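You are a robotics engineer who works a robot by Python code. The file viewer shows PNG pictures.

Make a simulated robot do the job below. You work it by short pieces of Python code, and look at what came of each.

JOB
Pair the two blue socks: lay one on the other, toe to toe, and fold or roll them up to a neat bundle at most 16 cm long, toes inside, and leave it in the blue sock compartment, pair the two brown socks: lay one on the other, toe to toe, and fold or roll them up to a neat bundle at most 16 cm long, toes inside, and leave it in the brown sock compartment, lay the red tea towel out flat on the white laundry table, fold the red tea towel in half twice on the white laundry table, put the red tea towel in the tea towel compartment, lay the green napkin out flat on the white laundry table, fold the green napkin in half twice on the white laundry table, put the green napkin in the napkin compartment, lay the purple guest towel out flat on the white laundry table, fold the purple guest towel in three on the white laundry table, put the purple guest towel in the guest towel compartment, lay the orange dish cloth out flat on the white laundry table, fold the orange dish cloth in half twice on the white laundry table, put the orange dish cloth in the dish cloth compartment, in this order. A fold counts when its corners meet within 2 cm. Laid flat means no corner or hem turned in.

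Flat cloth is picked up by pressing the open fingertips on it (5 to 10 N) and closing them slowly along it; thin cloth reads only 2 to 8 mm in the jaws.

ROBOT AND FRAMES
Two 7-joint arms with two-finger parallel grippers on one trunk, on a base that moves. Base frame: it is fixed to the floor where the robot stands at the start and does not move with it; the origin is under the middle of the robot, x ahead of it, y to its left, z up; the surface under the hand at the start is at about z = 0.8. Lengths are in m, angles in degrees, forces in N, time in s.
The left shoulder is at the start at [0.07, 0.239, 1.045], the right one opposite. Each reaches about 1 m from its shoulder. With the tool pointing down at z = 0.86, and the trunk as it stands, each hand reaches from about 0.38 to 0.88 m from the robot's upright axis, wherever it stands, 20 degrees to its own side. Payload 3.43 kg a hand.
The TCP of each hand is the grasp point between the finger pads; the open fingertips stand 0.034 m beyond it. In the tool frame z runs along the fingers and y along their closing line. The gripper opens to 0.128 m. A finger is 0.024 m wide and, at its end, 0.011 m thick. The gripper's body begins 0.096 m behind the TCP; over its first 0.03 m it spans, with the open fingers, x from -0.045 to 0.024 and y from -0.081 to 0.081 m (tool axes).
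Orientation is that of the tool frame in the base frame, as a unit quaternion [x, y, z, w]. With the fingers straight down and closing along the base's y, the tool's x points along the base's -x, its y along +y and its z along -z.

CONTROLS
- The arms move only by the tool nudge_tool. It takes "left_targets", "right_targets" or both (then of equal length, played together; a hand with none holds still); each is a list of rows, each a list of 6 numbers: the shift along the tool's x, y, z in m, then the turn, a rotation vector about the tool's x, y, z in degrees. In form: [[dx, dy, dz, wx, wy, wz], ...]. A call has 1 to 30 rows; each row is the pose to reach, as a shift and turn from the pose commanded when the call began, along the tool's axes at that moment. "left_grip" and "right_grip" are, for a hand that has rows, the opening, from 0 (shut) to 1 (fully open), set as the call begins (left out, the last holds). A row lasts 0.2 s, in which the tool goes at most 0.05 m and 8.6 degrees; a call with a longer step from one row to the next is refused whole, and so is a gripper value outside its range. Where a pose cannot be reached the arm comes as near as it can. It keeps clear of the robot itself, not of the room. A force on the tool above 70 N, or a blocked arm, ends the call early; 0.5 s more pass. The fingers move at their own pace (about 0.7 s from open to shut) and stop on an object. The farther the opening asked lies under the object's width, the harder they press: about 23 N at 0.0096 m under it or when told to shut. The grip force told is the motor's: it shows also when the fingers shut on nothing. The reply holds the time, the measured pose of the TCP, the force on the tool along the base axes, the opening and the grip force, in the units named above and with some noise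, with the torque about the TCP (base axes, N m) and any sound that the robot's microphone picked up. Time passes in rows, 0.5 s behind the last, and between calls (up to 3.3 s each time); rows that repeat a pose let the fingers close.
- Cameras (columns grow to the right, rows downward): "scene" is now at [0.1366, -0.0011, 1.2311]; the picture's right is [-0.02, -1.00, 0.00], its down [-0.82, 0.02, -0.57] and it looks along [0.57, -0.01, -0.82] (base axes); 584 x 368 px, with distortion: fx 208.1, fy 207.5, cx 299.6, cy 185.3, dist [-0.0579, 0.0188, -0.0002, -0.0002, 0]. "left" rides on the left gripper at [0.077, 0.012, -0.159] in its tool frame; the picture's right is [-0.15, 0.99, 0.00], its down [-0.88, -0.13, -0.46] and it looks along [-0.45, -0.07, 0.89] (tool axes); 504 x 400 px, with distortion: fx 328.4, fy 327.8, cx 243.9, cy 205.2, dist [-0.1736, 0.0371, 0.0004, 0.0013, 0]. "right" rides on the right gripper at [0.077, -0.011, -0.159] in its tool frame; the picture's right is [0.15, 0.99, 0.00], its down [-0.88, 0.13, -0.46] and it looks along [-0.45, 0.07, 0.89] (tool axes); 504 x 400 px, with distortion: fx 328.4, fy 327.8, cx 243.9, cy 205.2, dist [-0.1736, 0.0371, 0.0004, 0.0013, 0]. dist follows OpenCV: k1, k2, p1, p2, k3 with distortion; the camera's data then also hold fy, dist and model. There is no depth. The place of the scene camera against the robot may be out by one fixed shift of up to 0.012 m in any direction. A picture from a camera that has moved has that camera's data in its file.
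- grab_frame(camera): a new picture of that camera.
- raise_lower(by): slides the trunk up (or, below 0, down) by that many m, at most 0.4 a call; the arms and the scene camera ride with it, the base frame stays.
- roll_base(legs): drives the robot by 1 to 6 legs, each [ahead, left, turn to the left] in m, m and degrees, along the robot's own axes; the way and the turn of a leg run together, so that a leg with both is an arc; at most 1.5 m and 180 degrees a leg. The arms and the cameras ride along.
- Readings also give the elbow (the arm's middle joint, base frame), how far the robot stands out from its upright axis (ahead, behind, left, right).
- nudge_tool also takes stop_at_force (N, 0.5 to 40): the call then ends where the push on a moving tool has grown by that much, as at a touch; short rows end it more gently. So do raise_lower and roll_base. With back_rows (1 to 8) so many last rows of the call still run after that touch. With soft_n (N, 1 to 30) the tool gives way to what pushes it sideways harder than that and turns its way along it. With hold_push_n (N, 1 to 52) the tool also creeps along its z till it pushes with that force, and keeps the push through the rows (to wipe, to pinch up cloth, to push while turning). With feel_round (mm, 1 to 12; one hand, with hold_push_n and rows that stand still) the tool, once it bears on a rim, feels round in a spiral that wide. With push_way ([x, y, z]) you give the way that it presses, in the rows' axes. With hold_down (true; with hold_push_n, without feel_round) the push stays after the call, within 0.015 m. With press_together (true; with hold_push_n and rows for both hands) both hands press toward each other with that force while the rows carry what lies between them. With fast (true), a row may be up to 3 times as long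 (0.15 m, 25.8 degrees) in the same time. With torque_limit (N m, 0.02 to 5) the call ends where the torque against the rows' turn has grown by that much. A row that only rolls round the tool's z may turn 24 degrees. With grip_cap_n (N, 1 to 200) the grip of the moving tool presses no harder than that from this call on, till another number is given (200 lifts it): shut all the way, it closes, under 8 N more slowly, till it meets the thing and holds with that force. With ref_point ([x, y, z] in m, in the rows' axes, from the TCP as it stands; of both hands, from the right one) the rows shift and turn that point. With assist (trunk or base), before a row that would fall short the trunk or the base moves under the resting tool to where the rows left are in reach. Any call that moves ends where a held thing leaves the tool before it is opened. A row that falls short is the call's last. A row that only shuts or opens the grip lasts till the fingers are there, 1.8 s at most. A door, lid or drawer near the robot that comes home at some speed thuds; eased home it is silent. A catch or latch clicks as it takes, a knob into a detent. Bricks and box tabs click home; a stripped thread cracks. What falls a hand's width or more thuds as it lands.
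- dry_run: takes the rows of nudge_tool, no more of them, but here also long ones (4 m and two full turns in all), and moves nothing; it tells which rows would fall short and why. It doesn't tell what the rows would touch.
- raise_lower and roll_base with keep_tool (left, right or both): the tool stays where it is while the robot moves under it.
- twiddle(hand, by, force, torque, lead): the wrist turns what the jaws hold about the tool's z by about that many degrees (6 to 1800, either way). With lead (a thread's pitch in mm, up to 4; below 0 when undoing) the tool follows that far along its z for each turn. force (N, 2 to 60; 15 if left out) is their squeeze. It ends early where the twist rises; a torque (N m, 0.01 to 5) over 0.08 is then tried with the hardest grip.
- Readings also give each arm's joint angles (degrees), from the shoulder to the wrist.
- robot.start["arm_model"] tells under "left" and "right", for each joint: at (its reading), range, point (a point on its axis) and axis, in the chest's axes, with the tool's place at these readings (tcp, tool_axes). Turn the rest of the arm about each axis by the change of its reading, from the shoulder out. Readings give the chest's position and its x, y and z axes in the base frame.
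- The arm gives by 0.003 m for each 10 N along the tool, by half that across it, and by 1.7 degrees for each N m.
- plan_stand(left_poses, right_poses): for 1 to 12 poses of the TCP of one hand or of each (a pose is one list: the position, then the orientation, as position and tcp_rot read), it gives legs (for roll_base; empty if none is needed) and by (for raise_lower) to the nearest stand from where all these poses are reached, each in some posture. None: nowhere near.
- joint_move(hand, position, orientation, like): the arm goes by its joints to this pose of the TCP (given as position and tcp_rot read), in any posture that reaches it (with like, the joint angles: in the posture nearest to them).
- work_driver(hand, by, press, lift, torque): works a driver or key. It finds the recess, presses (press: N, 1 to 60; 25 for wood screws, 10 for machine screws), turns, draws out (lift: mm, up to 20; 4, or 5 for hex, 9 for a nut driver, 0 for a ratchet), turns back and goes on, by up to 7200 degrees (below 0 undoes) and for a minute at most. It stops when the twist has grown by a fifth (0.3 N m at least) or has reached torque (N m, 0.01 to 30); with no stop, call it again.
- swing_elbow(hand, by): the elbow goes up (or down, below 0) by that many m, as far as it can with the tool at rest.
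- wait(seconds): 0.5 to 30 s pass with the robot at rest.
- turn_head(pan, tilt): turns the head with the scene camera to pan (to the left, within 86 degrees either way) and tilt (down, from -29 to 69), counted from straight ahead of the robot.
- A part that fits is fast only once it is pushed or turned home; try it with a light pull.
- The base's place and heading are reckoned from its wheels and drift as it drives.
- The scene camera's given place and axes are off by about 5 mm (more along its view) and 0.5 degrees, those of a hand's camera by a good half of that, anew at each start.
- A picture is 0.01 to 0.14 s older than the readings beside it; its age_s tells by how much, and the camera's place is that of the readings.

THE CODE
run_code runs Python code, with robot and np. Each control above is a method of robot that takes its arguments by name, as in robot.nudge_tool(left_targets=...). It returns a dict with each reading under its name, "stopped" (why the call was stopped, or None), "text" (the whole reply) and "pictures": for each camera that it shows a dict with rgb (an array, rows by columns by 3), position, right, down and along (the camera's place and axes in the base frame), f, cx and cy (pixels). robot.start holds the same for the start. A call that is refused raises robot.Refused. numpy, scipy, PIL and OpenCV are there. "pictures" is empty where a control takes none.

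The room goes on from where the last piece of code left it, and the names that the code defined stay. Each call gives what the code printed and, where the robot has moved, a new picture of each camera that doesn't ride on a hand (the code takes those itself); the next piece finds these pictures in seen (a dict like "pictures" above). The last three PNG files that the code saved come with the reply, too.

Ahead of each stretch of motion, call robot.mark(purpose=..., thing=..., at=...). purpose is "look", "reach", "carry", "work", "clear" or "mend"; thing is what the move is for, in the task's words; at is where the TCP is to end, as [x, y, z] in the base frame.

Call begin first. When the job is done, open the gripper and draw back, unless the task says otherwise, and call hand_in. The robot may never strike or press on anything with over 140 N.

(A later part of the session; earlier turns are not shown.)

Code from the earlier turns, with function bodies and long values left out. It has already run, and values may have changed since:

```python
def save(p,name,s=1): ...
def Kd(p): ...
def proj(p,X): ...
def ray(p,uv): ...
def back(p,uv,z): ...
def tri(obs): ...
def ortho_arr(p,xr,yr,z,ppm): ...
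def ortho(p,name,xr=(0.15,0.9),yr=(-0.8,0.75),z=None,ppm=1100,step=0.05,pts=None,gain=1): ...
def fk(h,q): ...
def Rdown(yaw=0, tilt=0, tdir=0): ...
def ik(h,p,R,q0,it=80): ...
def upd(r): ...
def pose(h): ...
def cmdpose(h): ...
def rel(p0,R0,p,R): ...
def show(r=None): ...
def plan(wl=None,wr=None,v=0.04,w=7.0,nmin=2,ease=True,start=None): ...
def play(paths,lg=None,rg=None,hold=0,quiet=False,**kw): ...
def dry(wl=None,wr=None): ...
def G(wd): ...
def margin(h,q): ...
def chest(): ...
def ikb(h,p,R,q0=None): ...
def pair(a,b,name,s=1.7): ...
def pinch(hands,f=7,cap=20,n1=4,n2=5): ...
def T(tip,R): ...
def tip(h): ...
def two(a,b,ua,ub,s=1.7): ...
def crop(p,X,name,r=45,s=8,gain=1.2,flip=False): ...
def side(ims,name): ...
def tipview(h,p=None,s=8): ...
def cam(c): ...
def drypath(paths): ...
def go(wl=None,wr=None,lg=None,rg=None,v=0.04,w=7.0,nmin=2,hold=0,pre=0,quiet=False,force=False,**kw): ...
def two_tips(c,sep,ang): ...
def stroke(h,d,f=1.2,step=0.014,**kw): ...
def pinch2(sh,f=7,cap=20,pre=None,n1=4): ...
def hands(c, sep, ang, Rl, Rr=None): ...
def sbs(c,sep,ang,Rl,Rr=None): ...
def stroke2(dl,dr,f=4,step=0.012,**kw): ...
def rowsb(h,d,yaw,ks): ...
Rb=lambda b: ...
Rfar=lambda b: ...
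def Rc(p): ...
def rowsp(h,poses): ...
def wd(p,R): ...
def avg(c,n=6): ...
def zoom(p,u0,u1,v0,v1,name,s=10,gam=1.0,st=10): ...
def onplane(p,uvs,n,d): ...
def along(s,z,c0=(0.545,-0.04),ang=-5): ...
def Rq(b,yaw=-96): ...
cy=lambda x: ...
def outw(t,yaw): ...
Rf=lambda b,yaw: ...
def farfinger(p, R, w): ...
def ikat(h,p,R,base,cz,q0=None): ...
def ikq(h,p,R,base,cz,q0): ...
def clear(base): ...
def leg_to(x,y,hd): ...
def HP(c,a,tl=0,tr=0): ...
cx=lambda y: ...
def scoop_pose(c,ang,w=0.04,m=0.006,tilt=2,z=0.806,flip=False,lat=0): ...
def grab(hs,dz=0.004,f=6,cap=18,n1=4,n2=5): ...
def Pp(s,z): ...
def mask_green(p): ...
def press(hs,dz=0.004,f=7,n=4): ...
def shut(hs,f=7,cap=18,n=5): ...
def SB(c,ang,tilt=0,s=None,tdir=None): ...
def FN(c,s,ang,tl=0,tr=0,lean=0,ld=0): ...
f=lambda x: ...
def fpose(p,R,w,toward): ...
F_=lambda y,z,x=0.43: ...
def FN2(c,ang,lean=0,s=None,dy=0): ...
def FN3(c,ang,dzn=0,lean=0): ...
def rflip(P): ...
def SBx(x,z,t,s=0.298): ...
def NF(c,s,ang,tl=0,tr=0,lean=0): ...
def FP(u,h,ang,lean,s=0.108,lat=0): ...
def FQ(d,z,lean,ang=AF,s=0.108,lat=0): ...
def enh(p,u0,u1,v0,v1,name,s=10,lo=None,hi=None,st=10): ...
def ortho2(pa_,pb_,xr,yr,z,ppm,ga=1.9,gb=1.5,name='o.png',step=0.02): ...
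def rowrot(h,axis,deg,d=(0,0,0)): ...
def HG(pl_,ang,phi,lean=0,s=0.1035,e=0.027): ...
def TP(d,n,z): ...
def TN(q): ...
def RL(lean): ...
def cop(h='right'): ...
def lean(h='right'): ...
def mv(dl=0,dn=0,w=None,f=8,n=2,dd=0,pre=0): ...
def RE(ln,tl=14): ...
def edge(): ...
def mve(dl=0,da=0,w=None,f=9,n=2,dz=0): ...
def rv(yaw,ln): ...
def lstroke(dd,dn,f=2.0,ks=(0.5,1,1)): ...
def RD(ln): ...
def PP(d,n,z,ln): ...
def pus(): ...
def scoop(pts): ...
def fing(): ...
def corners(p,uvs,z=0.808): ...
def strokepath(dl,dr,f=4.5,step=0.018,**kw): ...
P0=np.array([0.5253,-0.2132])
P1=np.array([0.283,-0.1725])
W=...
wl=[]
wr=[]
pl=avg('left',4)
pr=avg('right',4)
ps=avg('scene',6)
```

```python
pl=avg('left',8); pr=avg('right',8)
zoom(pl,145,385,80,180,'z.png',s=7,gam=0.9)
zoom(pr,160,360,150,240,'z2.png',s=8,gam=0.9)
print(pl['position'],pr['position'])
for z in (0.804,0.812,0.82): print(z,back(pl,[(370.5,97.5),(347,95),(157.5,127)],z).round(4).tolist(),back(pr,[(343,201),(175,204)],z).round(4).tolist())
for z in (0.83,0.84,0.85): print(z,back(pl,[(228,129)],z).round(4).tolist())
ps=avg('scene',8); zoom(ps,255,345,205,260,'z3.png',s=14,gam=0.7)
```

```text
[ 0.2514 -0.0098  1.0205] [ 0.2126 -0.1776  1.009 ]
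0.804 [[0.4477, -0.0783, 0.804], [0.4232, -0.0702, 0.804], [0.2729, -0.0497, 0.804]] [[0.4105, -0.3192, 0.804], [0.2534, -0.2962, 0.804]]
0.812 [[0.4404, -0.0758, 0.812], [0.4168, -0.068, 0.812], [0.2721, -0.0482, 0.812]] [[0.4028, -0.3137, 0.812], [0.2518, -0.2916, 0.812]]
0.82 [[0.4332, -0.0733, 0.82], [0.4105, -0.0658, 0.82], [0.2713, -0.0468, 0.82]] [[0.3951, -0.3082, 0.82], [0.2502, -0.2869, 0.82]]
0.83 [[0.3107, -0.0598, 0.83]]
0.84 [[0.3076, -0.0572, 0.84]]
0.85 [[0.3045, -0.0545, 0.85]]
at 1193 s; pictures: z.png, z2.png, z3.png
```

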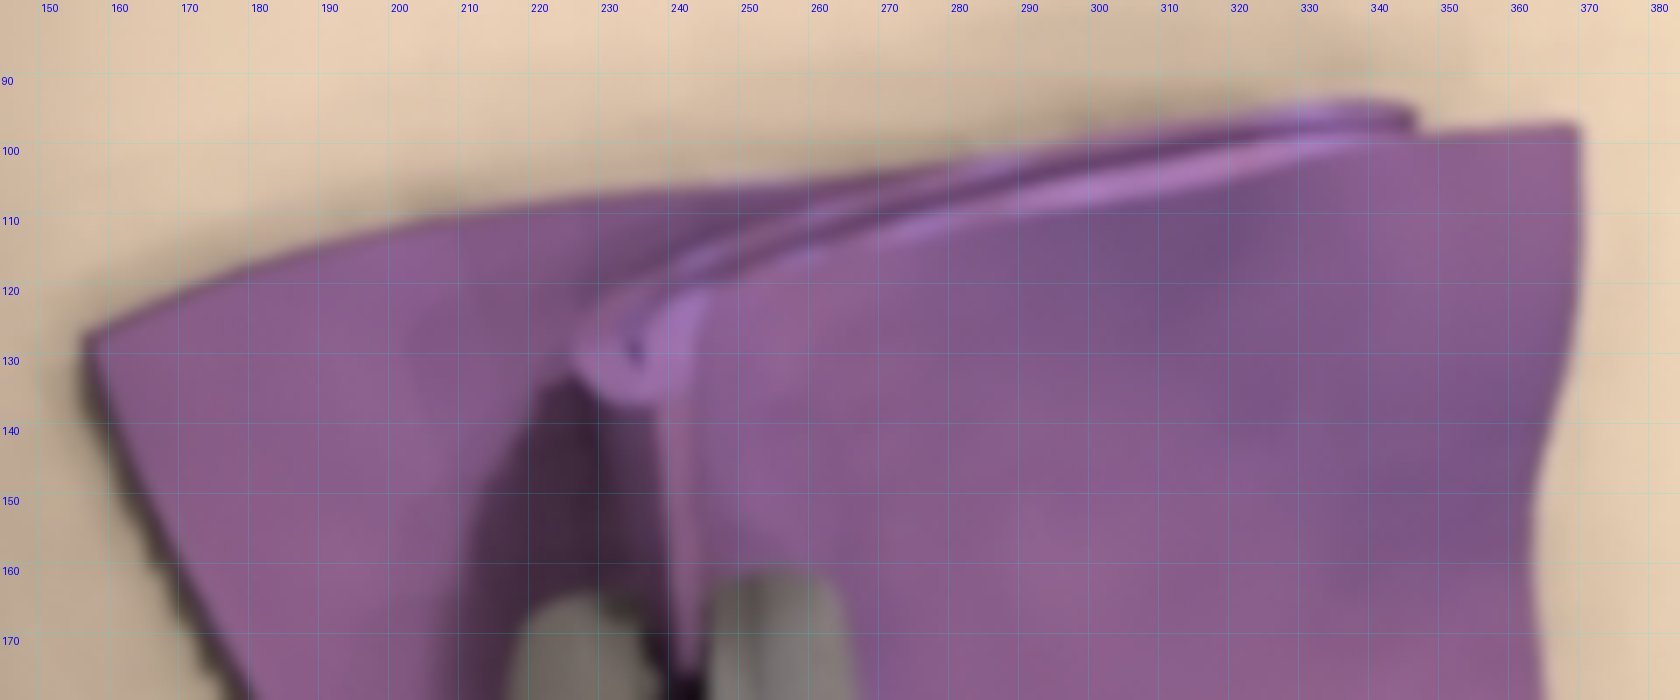

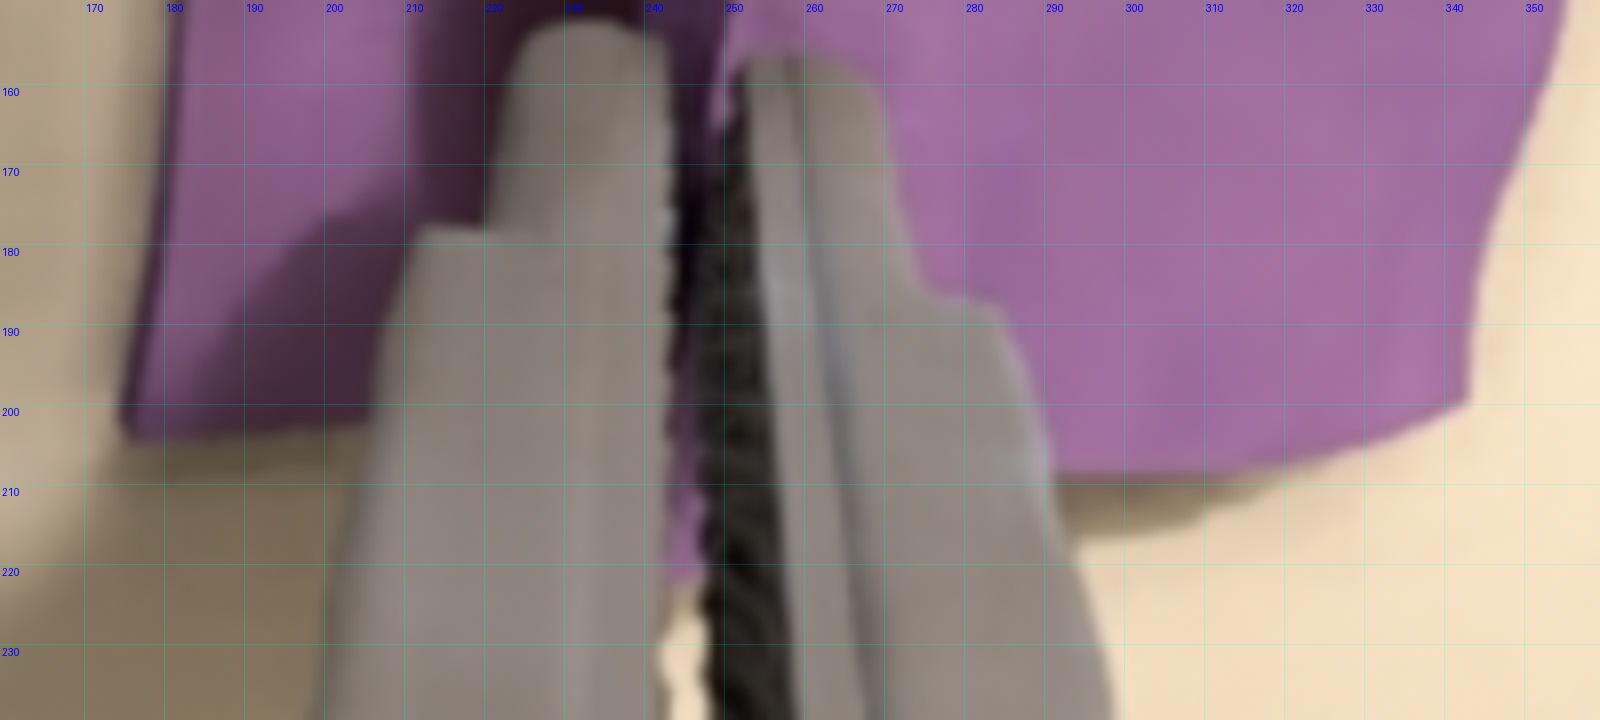

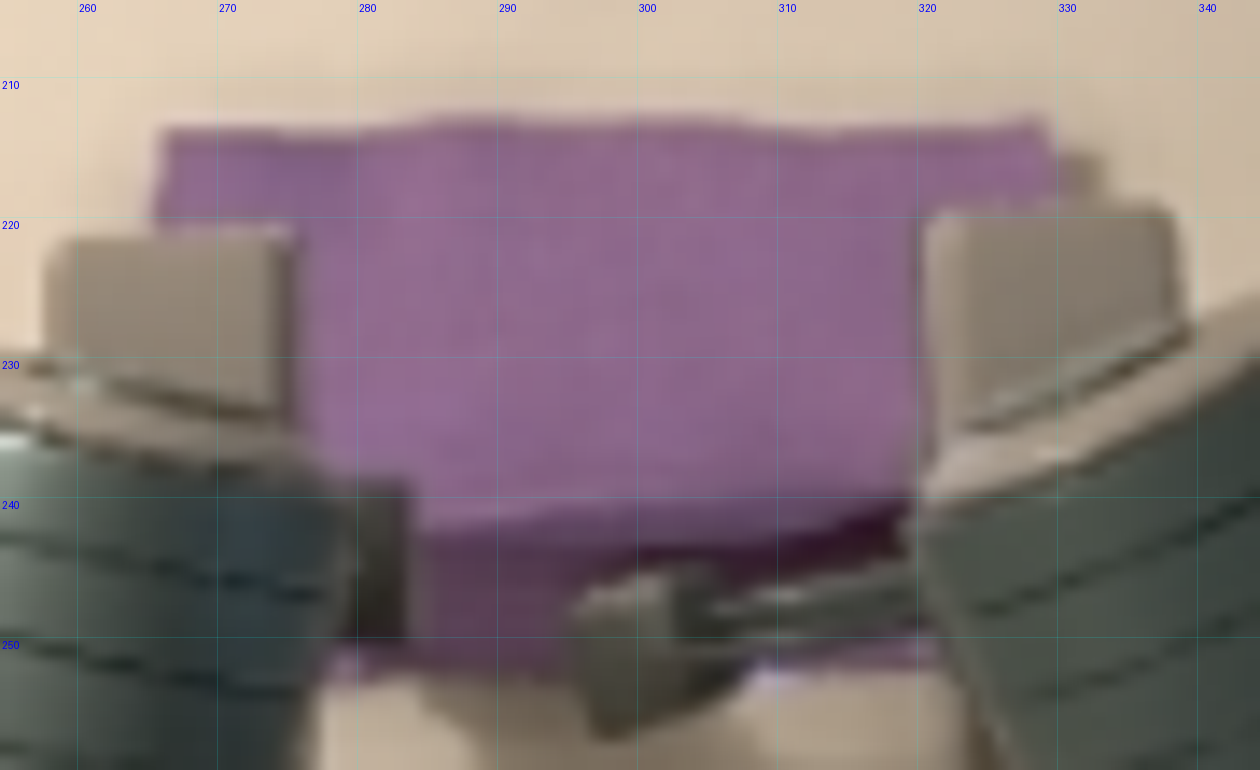

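```python
print(tri([(ps,(266,213.7)),(pl,(370.5,97.5))]))
print(tri([(ps,(329.3,213)),(pr,(343,200))]))
print(back(ps,[(266,213.7),(329.3,213)],0.812))
print(proj(ps,np.array([0.2729,-0.0497,0.804])),proj(ps,np.array([0.2534,-0.2962,0.804])),proj(ps,np.array([0.266,-0.17,0.804])))
```

```text
(array([ 0.4277, -0.0713,  0.8261]), [0.0, 0.0])
(array([ 0.4071, -0.3162,  0.807 ]), [0.0002, 0.0002])
[[ 0.4352 -0.0696  0.812 ]
 [ 0.4045 -0.3152  0.812 ]]
[[262.6588 256.3423]] [[332.6542 252.3343]] [[296.8946 253.7511]]
at 1193 s; pictures: none, as the robot has not moved
```

```python
L1,R1=SB((0.2895,-0.1745,0.8255),-5.5,23,0.173)
L,R=SB((0.2835,-0.1735,0.8175),-5.5,23,0.173)
r=go([L1,L],[R1,R],v=0.012,nmin=3)
pl=avg('left',4); pr=avg('right',4); pair(pl,pr,'p.png')
ortho2(pl,pr,(0.2,0.48),(-0.36,-0.0),0.812,2300,1.3,1.3)
print(tip('left'),tip('right'))
```

```text
t 1194.0 stopped: None | chest [-0.082, -0.1407, 1.3555] base [-0.0872, -0.1408, -6.8]
  left [0.278, -0.087, 0.8487] q [0.724, 0.661, 0.135, 0.147] F [1.5, -0.6, 1.2] w 0.0046 gf 22.9 J [44.6, 29.3, -103.0, 132.7, 15.1, -100.1, 15.6]
  right [0.2597, -0.2577, 0.8491] q [0.724, 0.66, 0.135, 0.148] F [0.9, 1.4, -0.4] w 0.0046 gf 22.9 J [53.5, 24.8, -112.6, 131.8, -161.1, 96.9, 23.0]
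  >> left joints allow a turn about the tool's z of: [230.0, -240.0] / right joints allow a turn about the tool's z of: [160.0, -230.0]
[ 0.2912 -0.0882  0.8174] [ 0.273  -0.2589  0.8178]
at 1194 s; pictures: scene, p.png, o.png
```

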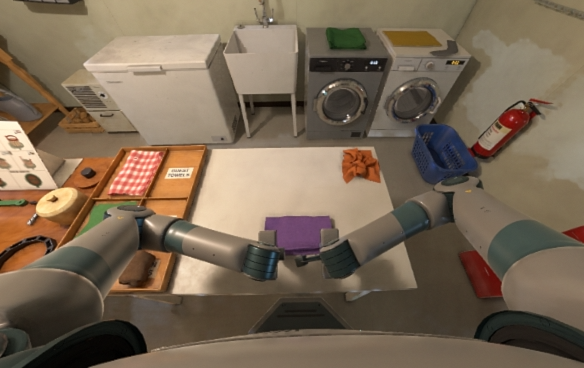

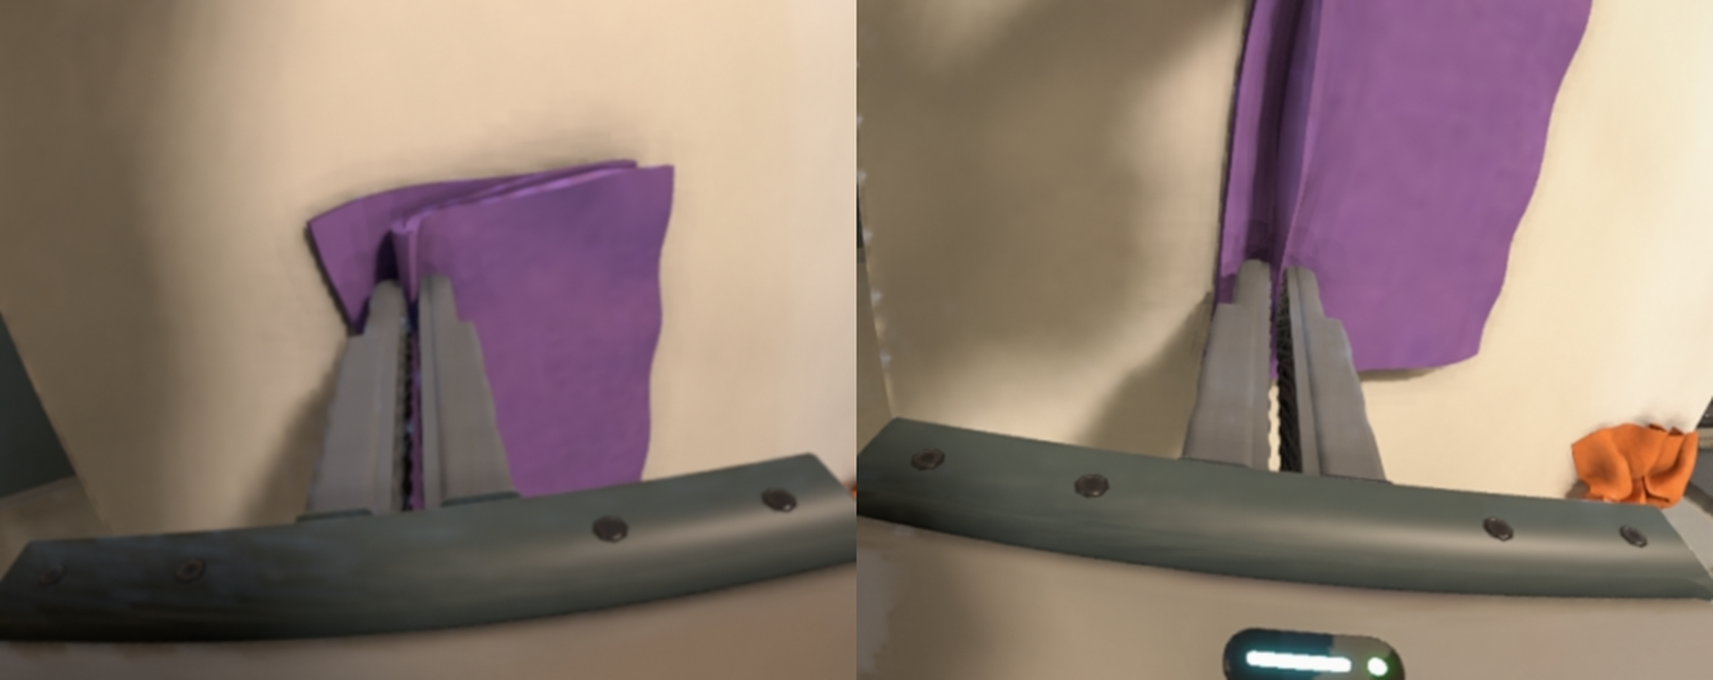

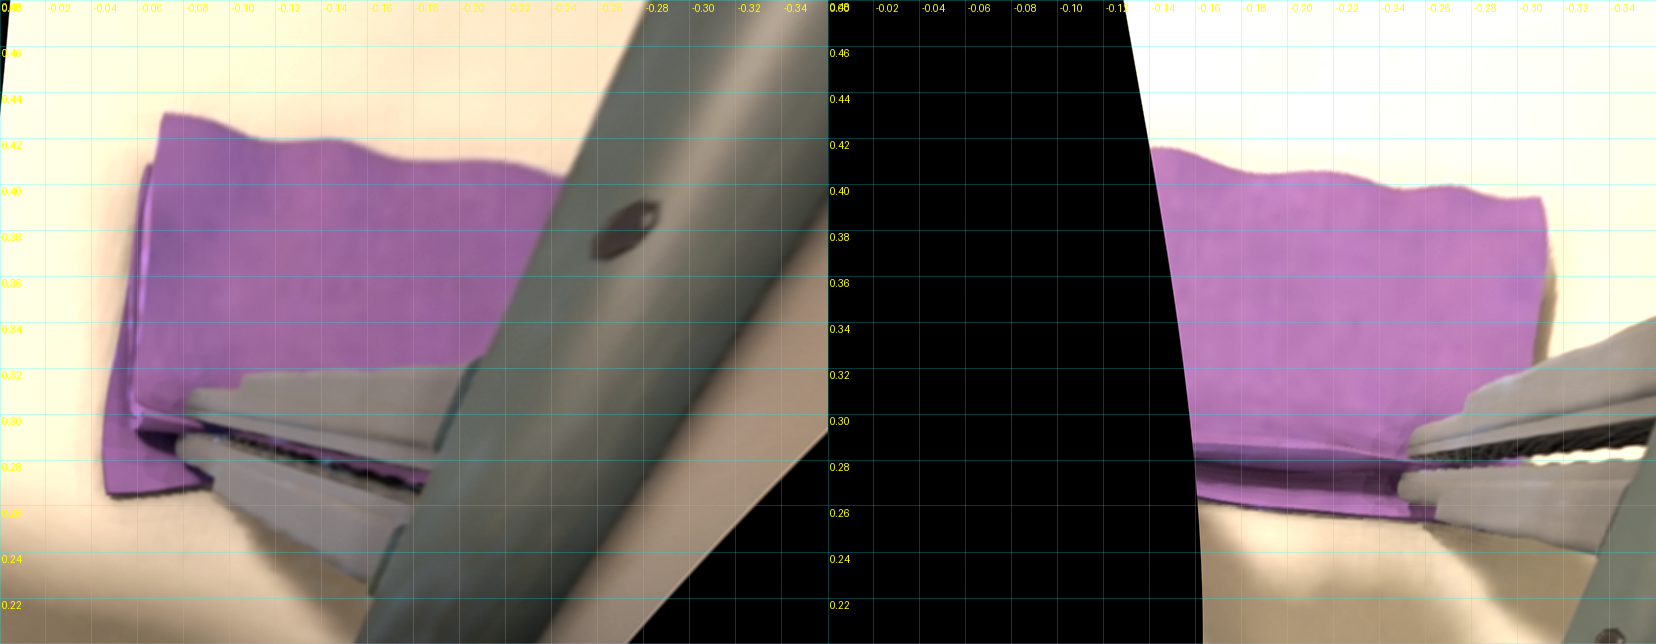

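```python
pl=avg('left',8); pr=avg('right',8); ps=avg('scene',10)
zoom(pl,170,410,80,180,'z.png',s=7,gam=0.9)
zoom(pr,180,400,140,240,'z2.png',s=7,gam=0.9)
zoom(ps,255,345,205,265,'z3.png',s=14,gam=0.7)
print(pl['position'],pr['position'],ps['position'])
```

```text
[ 0.2346 -0.0054  0.9997] [ 0.1949 -0.1749  0.9913] [ 0.0488 -0.1568  1.542 ]
at 1194 s; pictures: z.png, z2.png, z3.png
```

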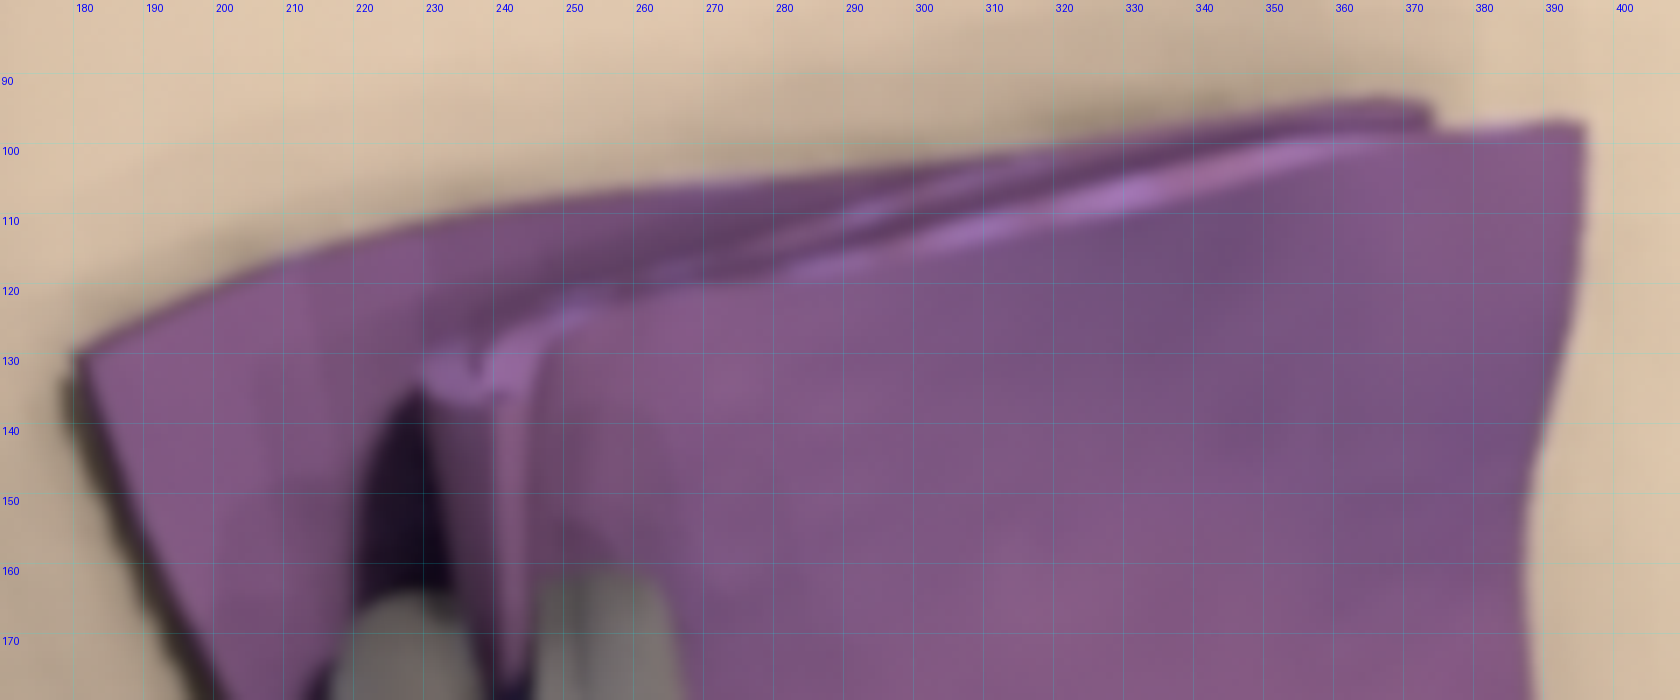

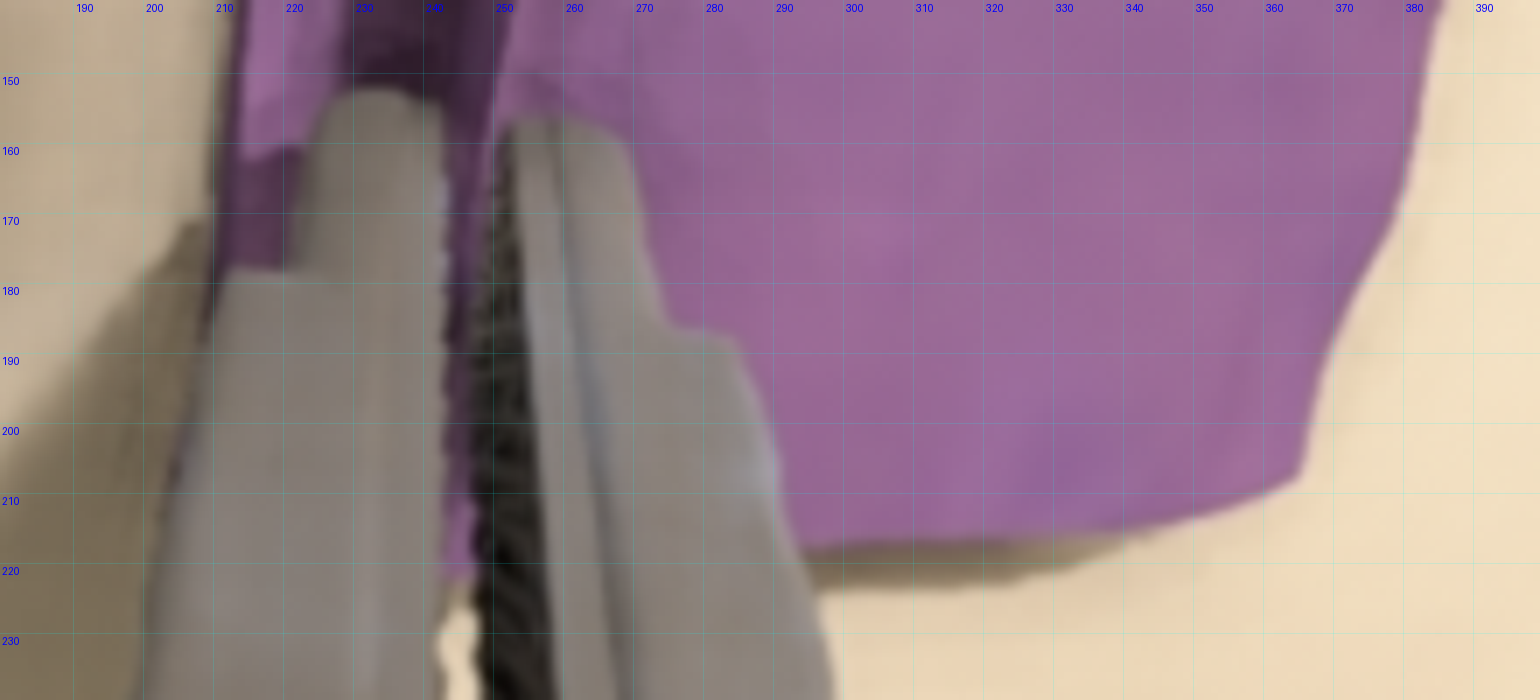

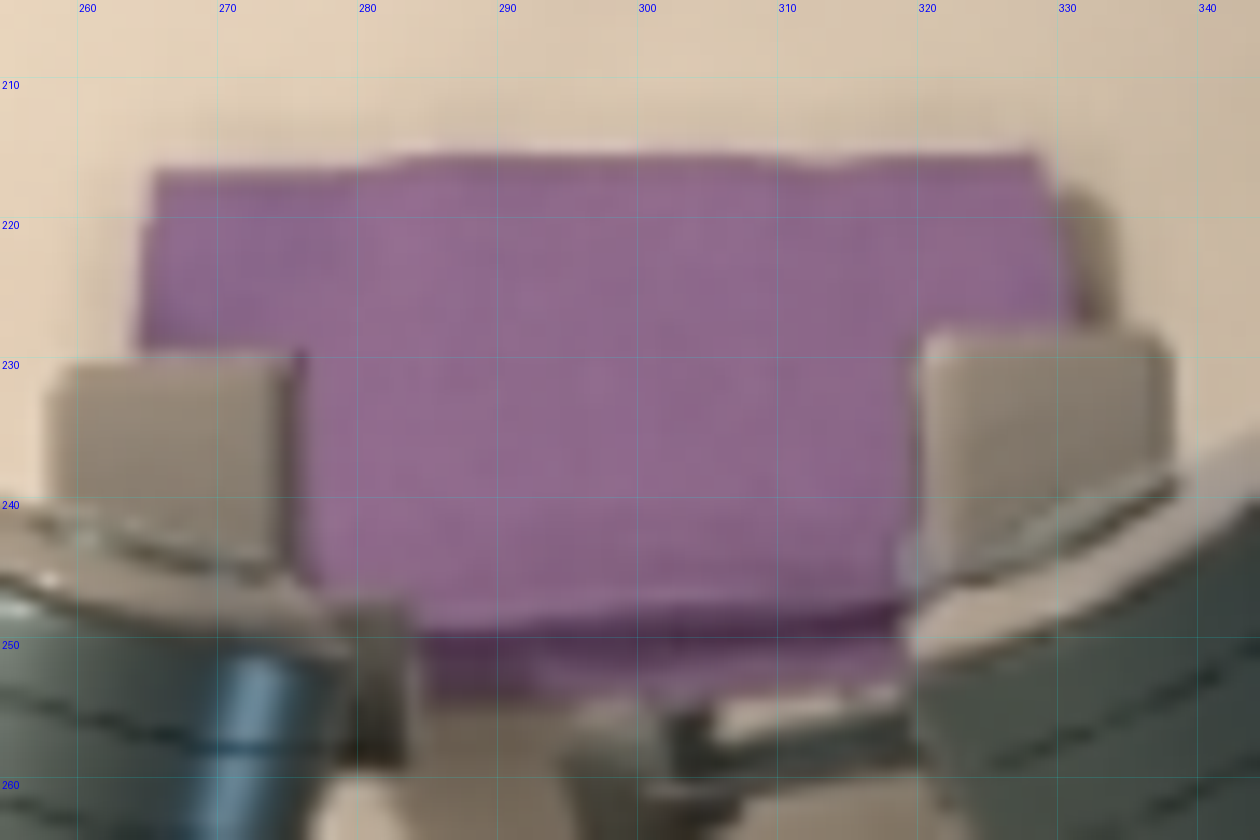

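```python
print(tri([(ps,(265.3,216.6)),(pl,(396,97))]))
print(tri([(ps,(328.8,215.3)),(pr,(365,208))]))
print(back(ps,[(265.3,216.6),(328.8,215.3)],0.815))
for z in (0.804,0.812,0.82): print(z,back(pl,[(396,97),(374.5,96),(180.5,130)],z).round(4).tolist(),back(pr,[(365,208)],z).round(4).tolist())
for z in (0.82,0.83,0.84): print(z,back(pl,[(236,136)],z).round(4).tolist())
```

```text
(array([ 0.4174, -0.0672,  0.8242]), [0.001, 0.001])
(array([ 0.3958, -0.3112,  0.8107]), [0.0005, 0.0005])
[[ 0.4213 -0.0668  0.815 ]
 [ 0.3934 -0.3107  0.815 ]]
0.804 [[0.4395, -0.0737, 0.804], [0.4165, -0.0674, 0.804], [0.2667, -0.0478, 0.804]] [[0.4037, -0.3159, 0.804]]
0.812 [[0.4312, -0.0709, 0.812], [0.4091, -0.0649, 0.812], [0.2654, -0.0461, 0.812]] [[0.3948, -0.3099, 0.812]]
0.82 [[0.4228, -0.0681, 0.82], [0.4017, -0.0624, 0.82], [0.2641, -0.0444, 0.82]] [[0.3859, -0.3039, 0.82]]
0.82 [[0.2944, -0.0583, 0.82]]
0.83 [[0.2911, -0.0554, 0.83]]
0.84 [[0.2878, -0.0524, 0.84]]
at 1194 s; pictures: none, as the robot has not moved
```

```python
robot.mark(purpose='work',thing='purple guest towel: even out the fold',at=[0.41,-0.085,0.86])
pR,RR_=cmdpose('right'); t0=tip('right')
w1=T(t0+[-0.003,0,0.004],RR_)
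r=go(None,[w1],rg=G(0.03),v=0.01,nmin=3,quiet=True)
w2=T(t0+[-0.010,0,0.045],Rdown(-95.5,20,-5.5))
w3=T((0.35,-0.225,0.875),Rdown(-95.5,2,-5.5))
w4=T((0.408,-0.14,0.865),Rdown(-95.5,12,174.5))
w5=T((0.409,-0.088,0.848),Rdown(-95.5,12,174.5))
pa=plan(None,[w2,w3,w4,w5],0.03,6.0); print(drypath(pa),len(pa['right']))
r=play({'right':pa['right'][:4]},quiet=True)
r=play({'right':pa['right'][4:]},rg=G(0.001))
pl=avg('left',5); pr=avg('right',5); pair(pl,pr,'p.png')
print(tip('left'),tip('right'))
```

```text
True 12
t 1199.0 stopped: None | chest [-0.0813, -0.1396, 1.3543] base [-0.0872, -0.1408, -6.8]
  left [0.2773, -0.0852, 0.8477] q [0.724, 0.661, 0.135, 0.147] F [0.2, 0.0, 1.1] w 0.0046 gf 23.0 J [44.6, 29.2, -103.0, 132.8, 15.1, -100.3, 15.6]
  right [0.4156, -0.0907, 0.8825] q [0.739, 0.666, -0.066, -0.079] F [-1.1, 0.1, -0.2] w 0.0 gf 18.1 J [63.9, 1.6, -91.7, 80.7, -104.0, 85.5, -11.0]
  >> right joints allow a turn about the tool's z of: [200.0, -160.0]
[ 0.2905 -0.0864  0.8164] [ 0.4087 -0.0897  0.8492]
at 1199 s; pictures: scene, p.png
```

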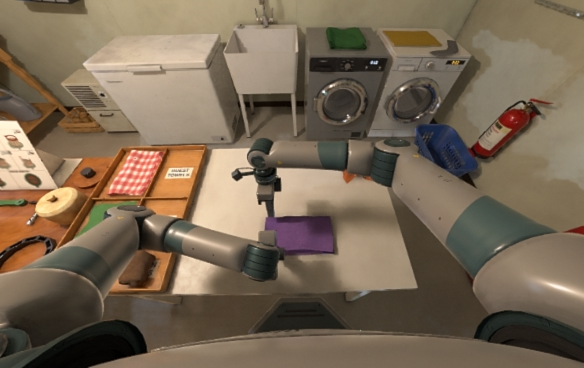

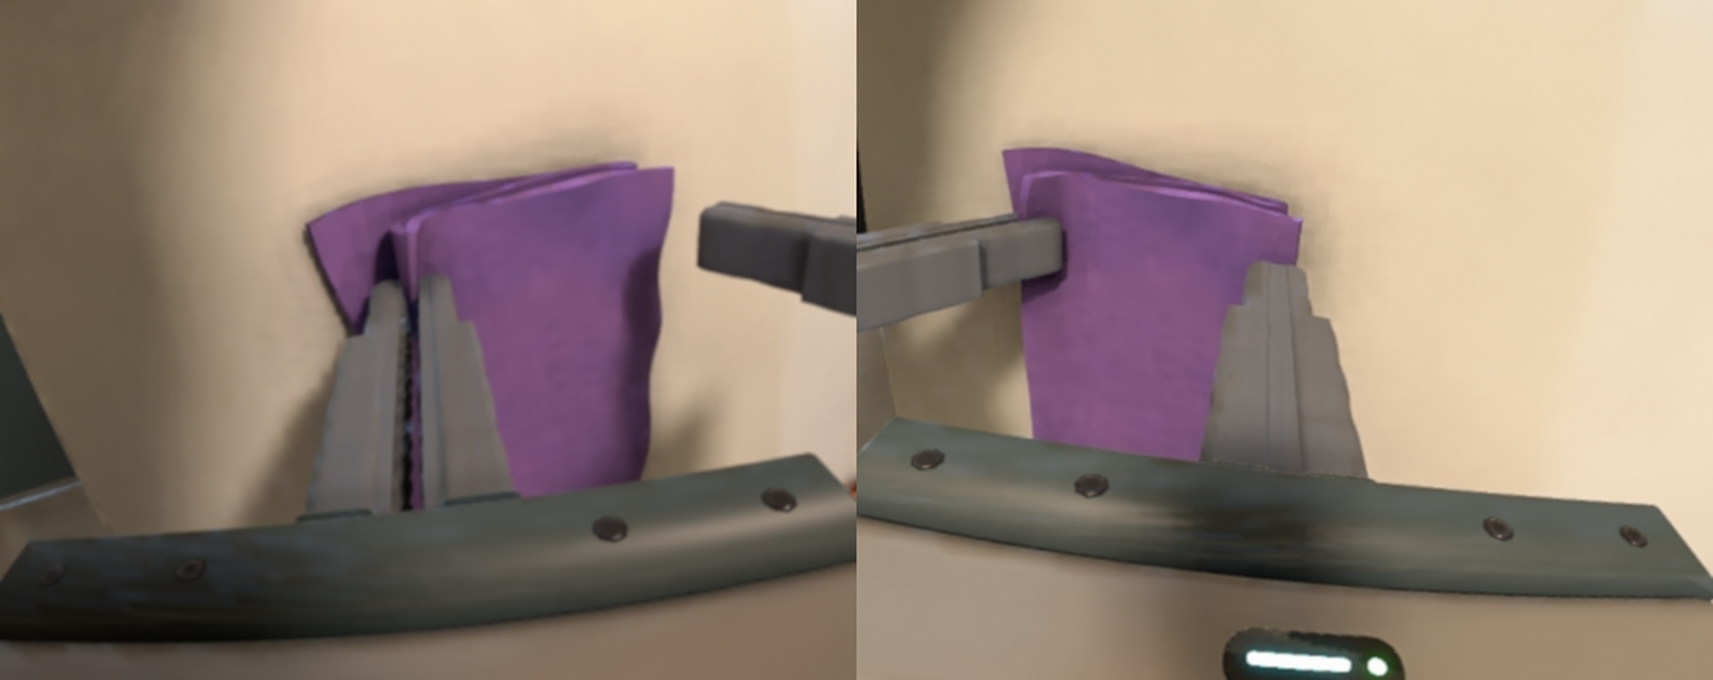

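```python
pl=avg('left',8); pr=avg('right',8); ps=avg('scene',8)
zoom(pl,170,410,80,180,'z.png',s=7,gam=0.9)
zoom(pr,70,290,75,170,'z2.png',s=7,gam=0.9)
ortho(ps,'o.png',xr=(0.2,0.48),yr=(-0.36,0.0),z=0.81,ppm=3000,gain=1.4,step=0.02)
```

```text
at 1199 s; pictures: z.png, z2.png, o.png
```

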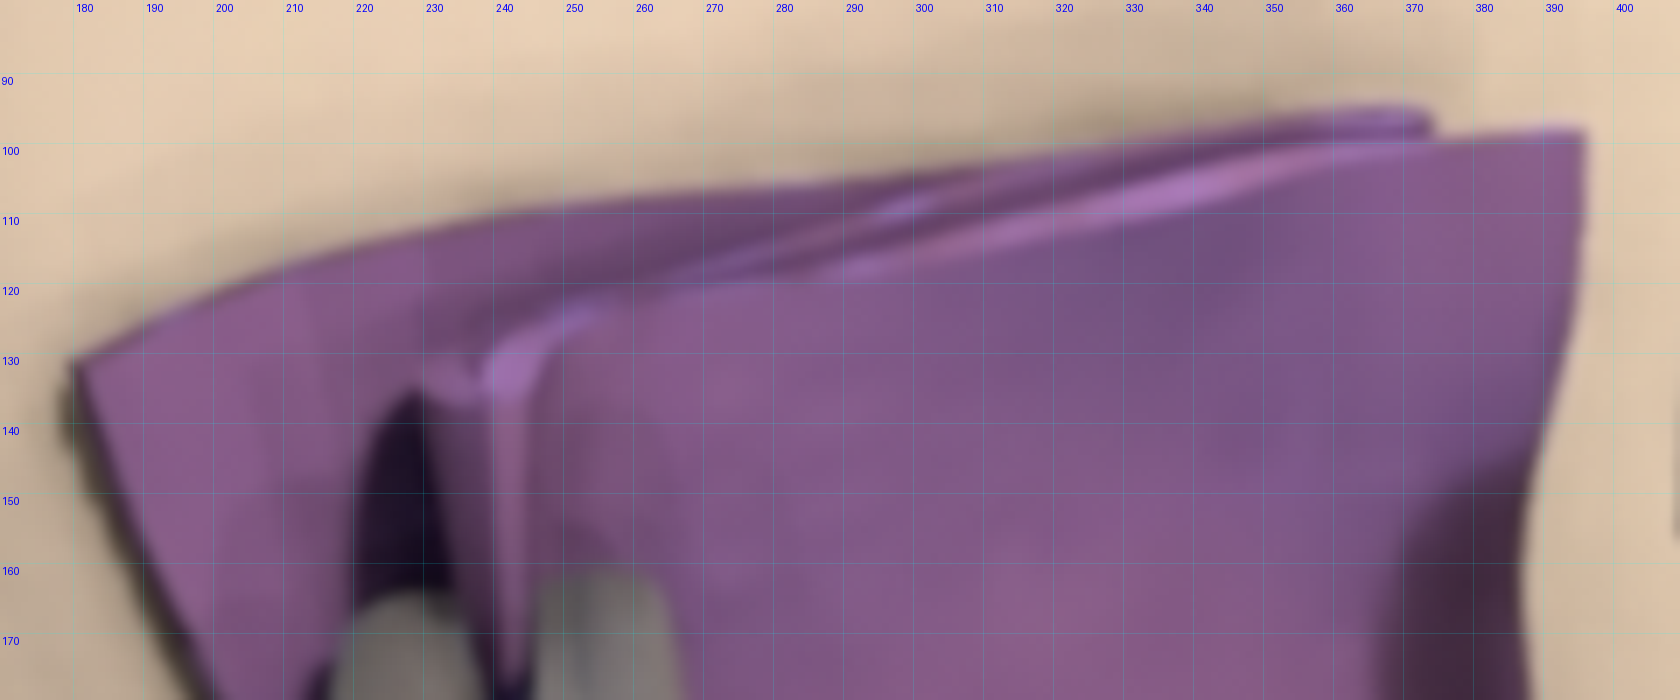

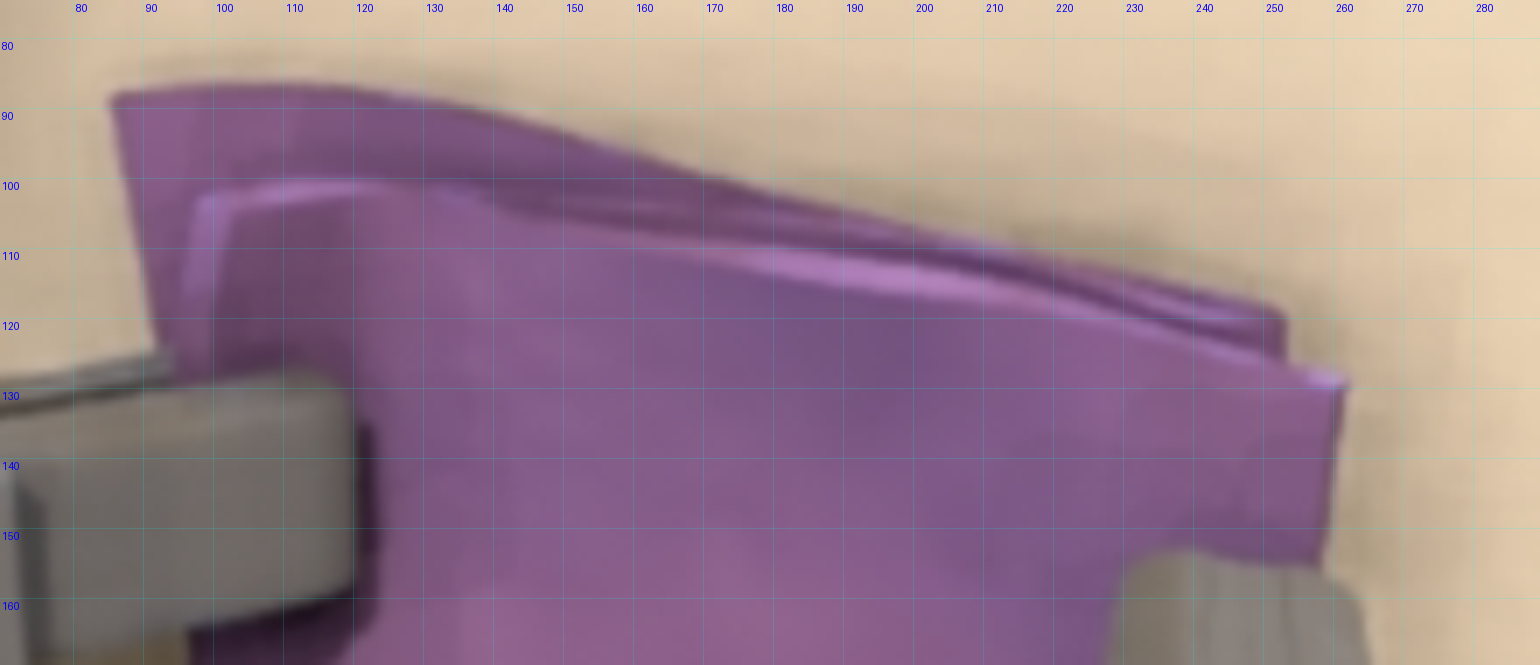

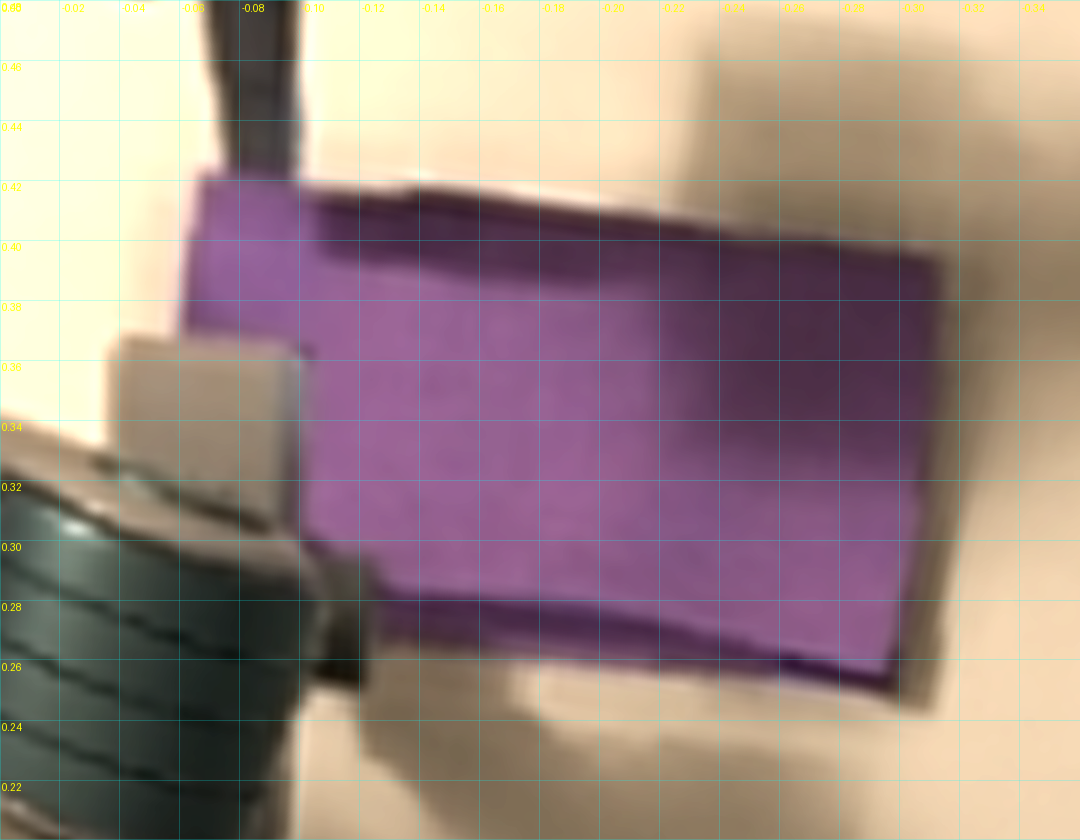

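```python
for n,a,b in [('top corner',(396,98),(262,129)),('lower crease end',(374.5,97),(253,120)),('bottom corner',(180,131),(85.5,88)),('top crease end',(240,135),(99,103))]:
    X,e=tri([(pl,a),(pr,b)]); print(n,X.round(4),e)
```

```text
top corner [ 0.4155 -0.0667  0.8253] [0.0011, 0.0011]
lower crease end [ 0.4069 -0.0645  0.8126] [0.0004, 0.0004]
bottom corner [ 0.2657 -0.0477  0.8057] [0.0011, 0.0011]
top crease end [ 0.2937 -0.0558  0.8281] [0.001, 0.001]
at 1199 s; pictures: none, as the robot has not moved
```

```python
Rr=Rdown(-95.5,12,174.5); pL,RL_=cmdpose('left')
wr=[T((0.400,-0.086,0.8275),Rr),T((0.393,-0.085,0.8225),Rr),T((0.386,-0.084,0.8175),Rr),T((0.384,-0.084,0.816),Rr)]
wl=[(pL+[0,0,0.001],RL_),(pL+[-0.008,0.0015,0.002],RL_),(pL+[-0.015,0.003,0.002],RL_),(pL+[-0.017,0.0035,0.002],RL_)]
pa={'left':[(pL,RL_)]+wl,'right':[T((0.403,-0.087,0.836),Rr)]+wr}
print(drypath(pa))
r=play(pa,hold=1)
pl=avg('left',6); pr=avg('right',6)
zoom(pl,170,450,80,200,'z.png',s=6,gam=0.9)
zoom(pr,60,300,75,190,'z2.png',s=7,gam=0.9)
print(tip('left'),tip('right'))
```

```text
True
t 1200.5 stopped: None | chest [-0.0813, -0.1395, 1.3538] base [-0.0872, -0.1408, -6.8]
  left [0.2617, -0.0833, 0.8487] q [0.724, 0.661, 0.135, 0.147] F [2.0, -0.2, 0.3] w 0.0046 gf 23.0 J [44.0, 28.8, -104.6, 134.5, 13.8, -102.3, 17.3]
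  right [0.3919, -0.0843, 0.8489] q [0.736, 0.669, -0.071, -0.075] F [-0.6, 0.8, 0.0] w 0.0 gf 18.3 J [61.1, 0.9, -94.0, 80.9, -106.5, 83.7, -9.7]
  >> left joints allow a turn about the tool's z of: [230.0, -240.0] / right joints allow a turn about the tool's z of: [200.0, -160.0]
[ 0.2749 -0.0845  0.8174] [ 0.3849 -0.0838  0.8156]
at 1200 s; pictures: scene, z.png, z2.png
```

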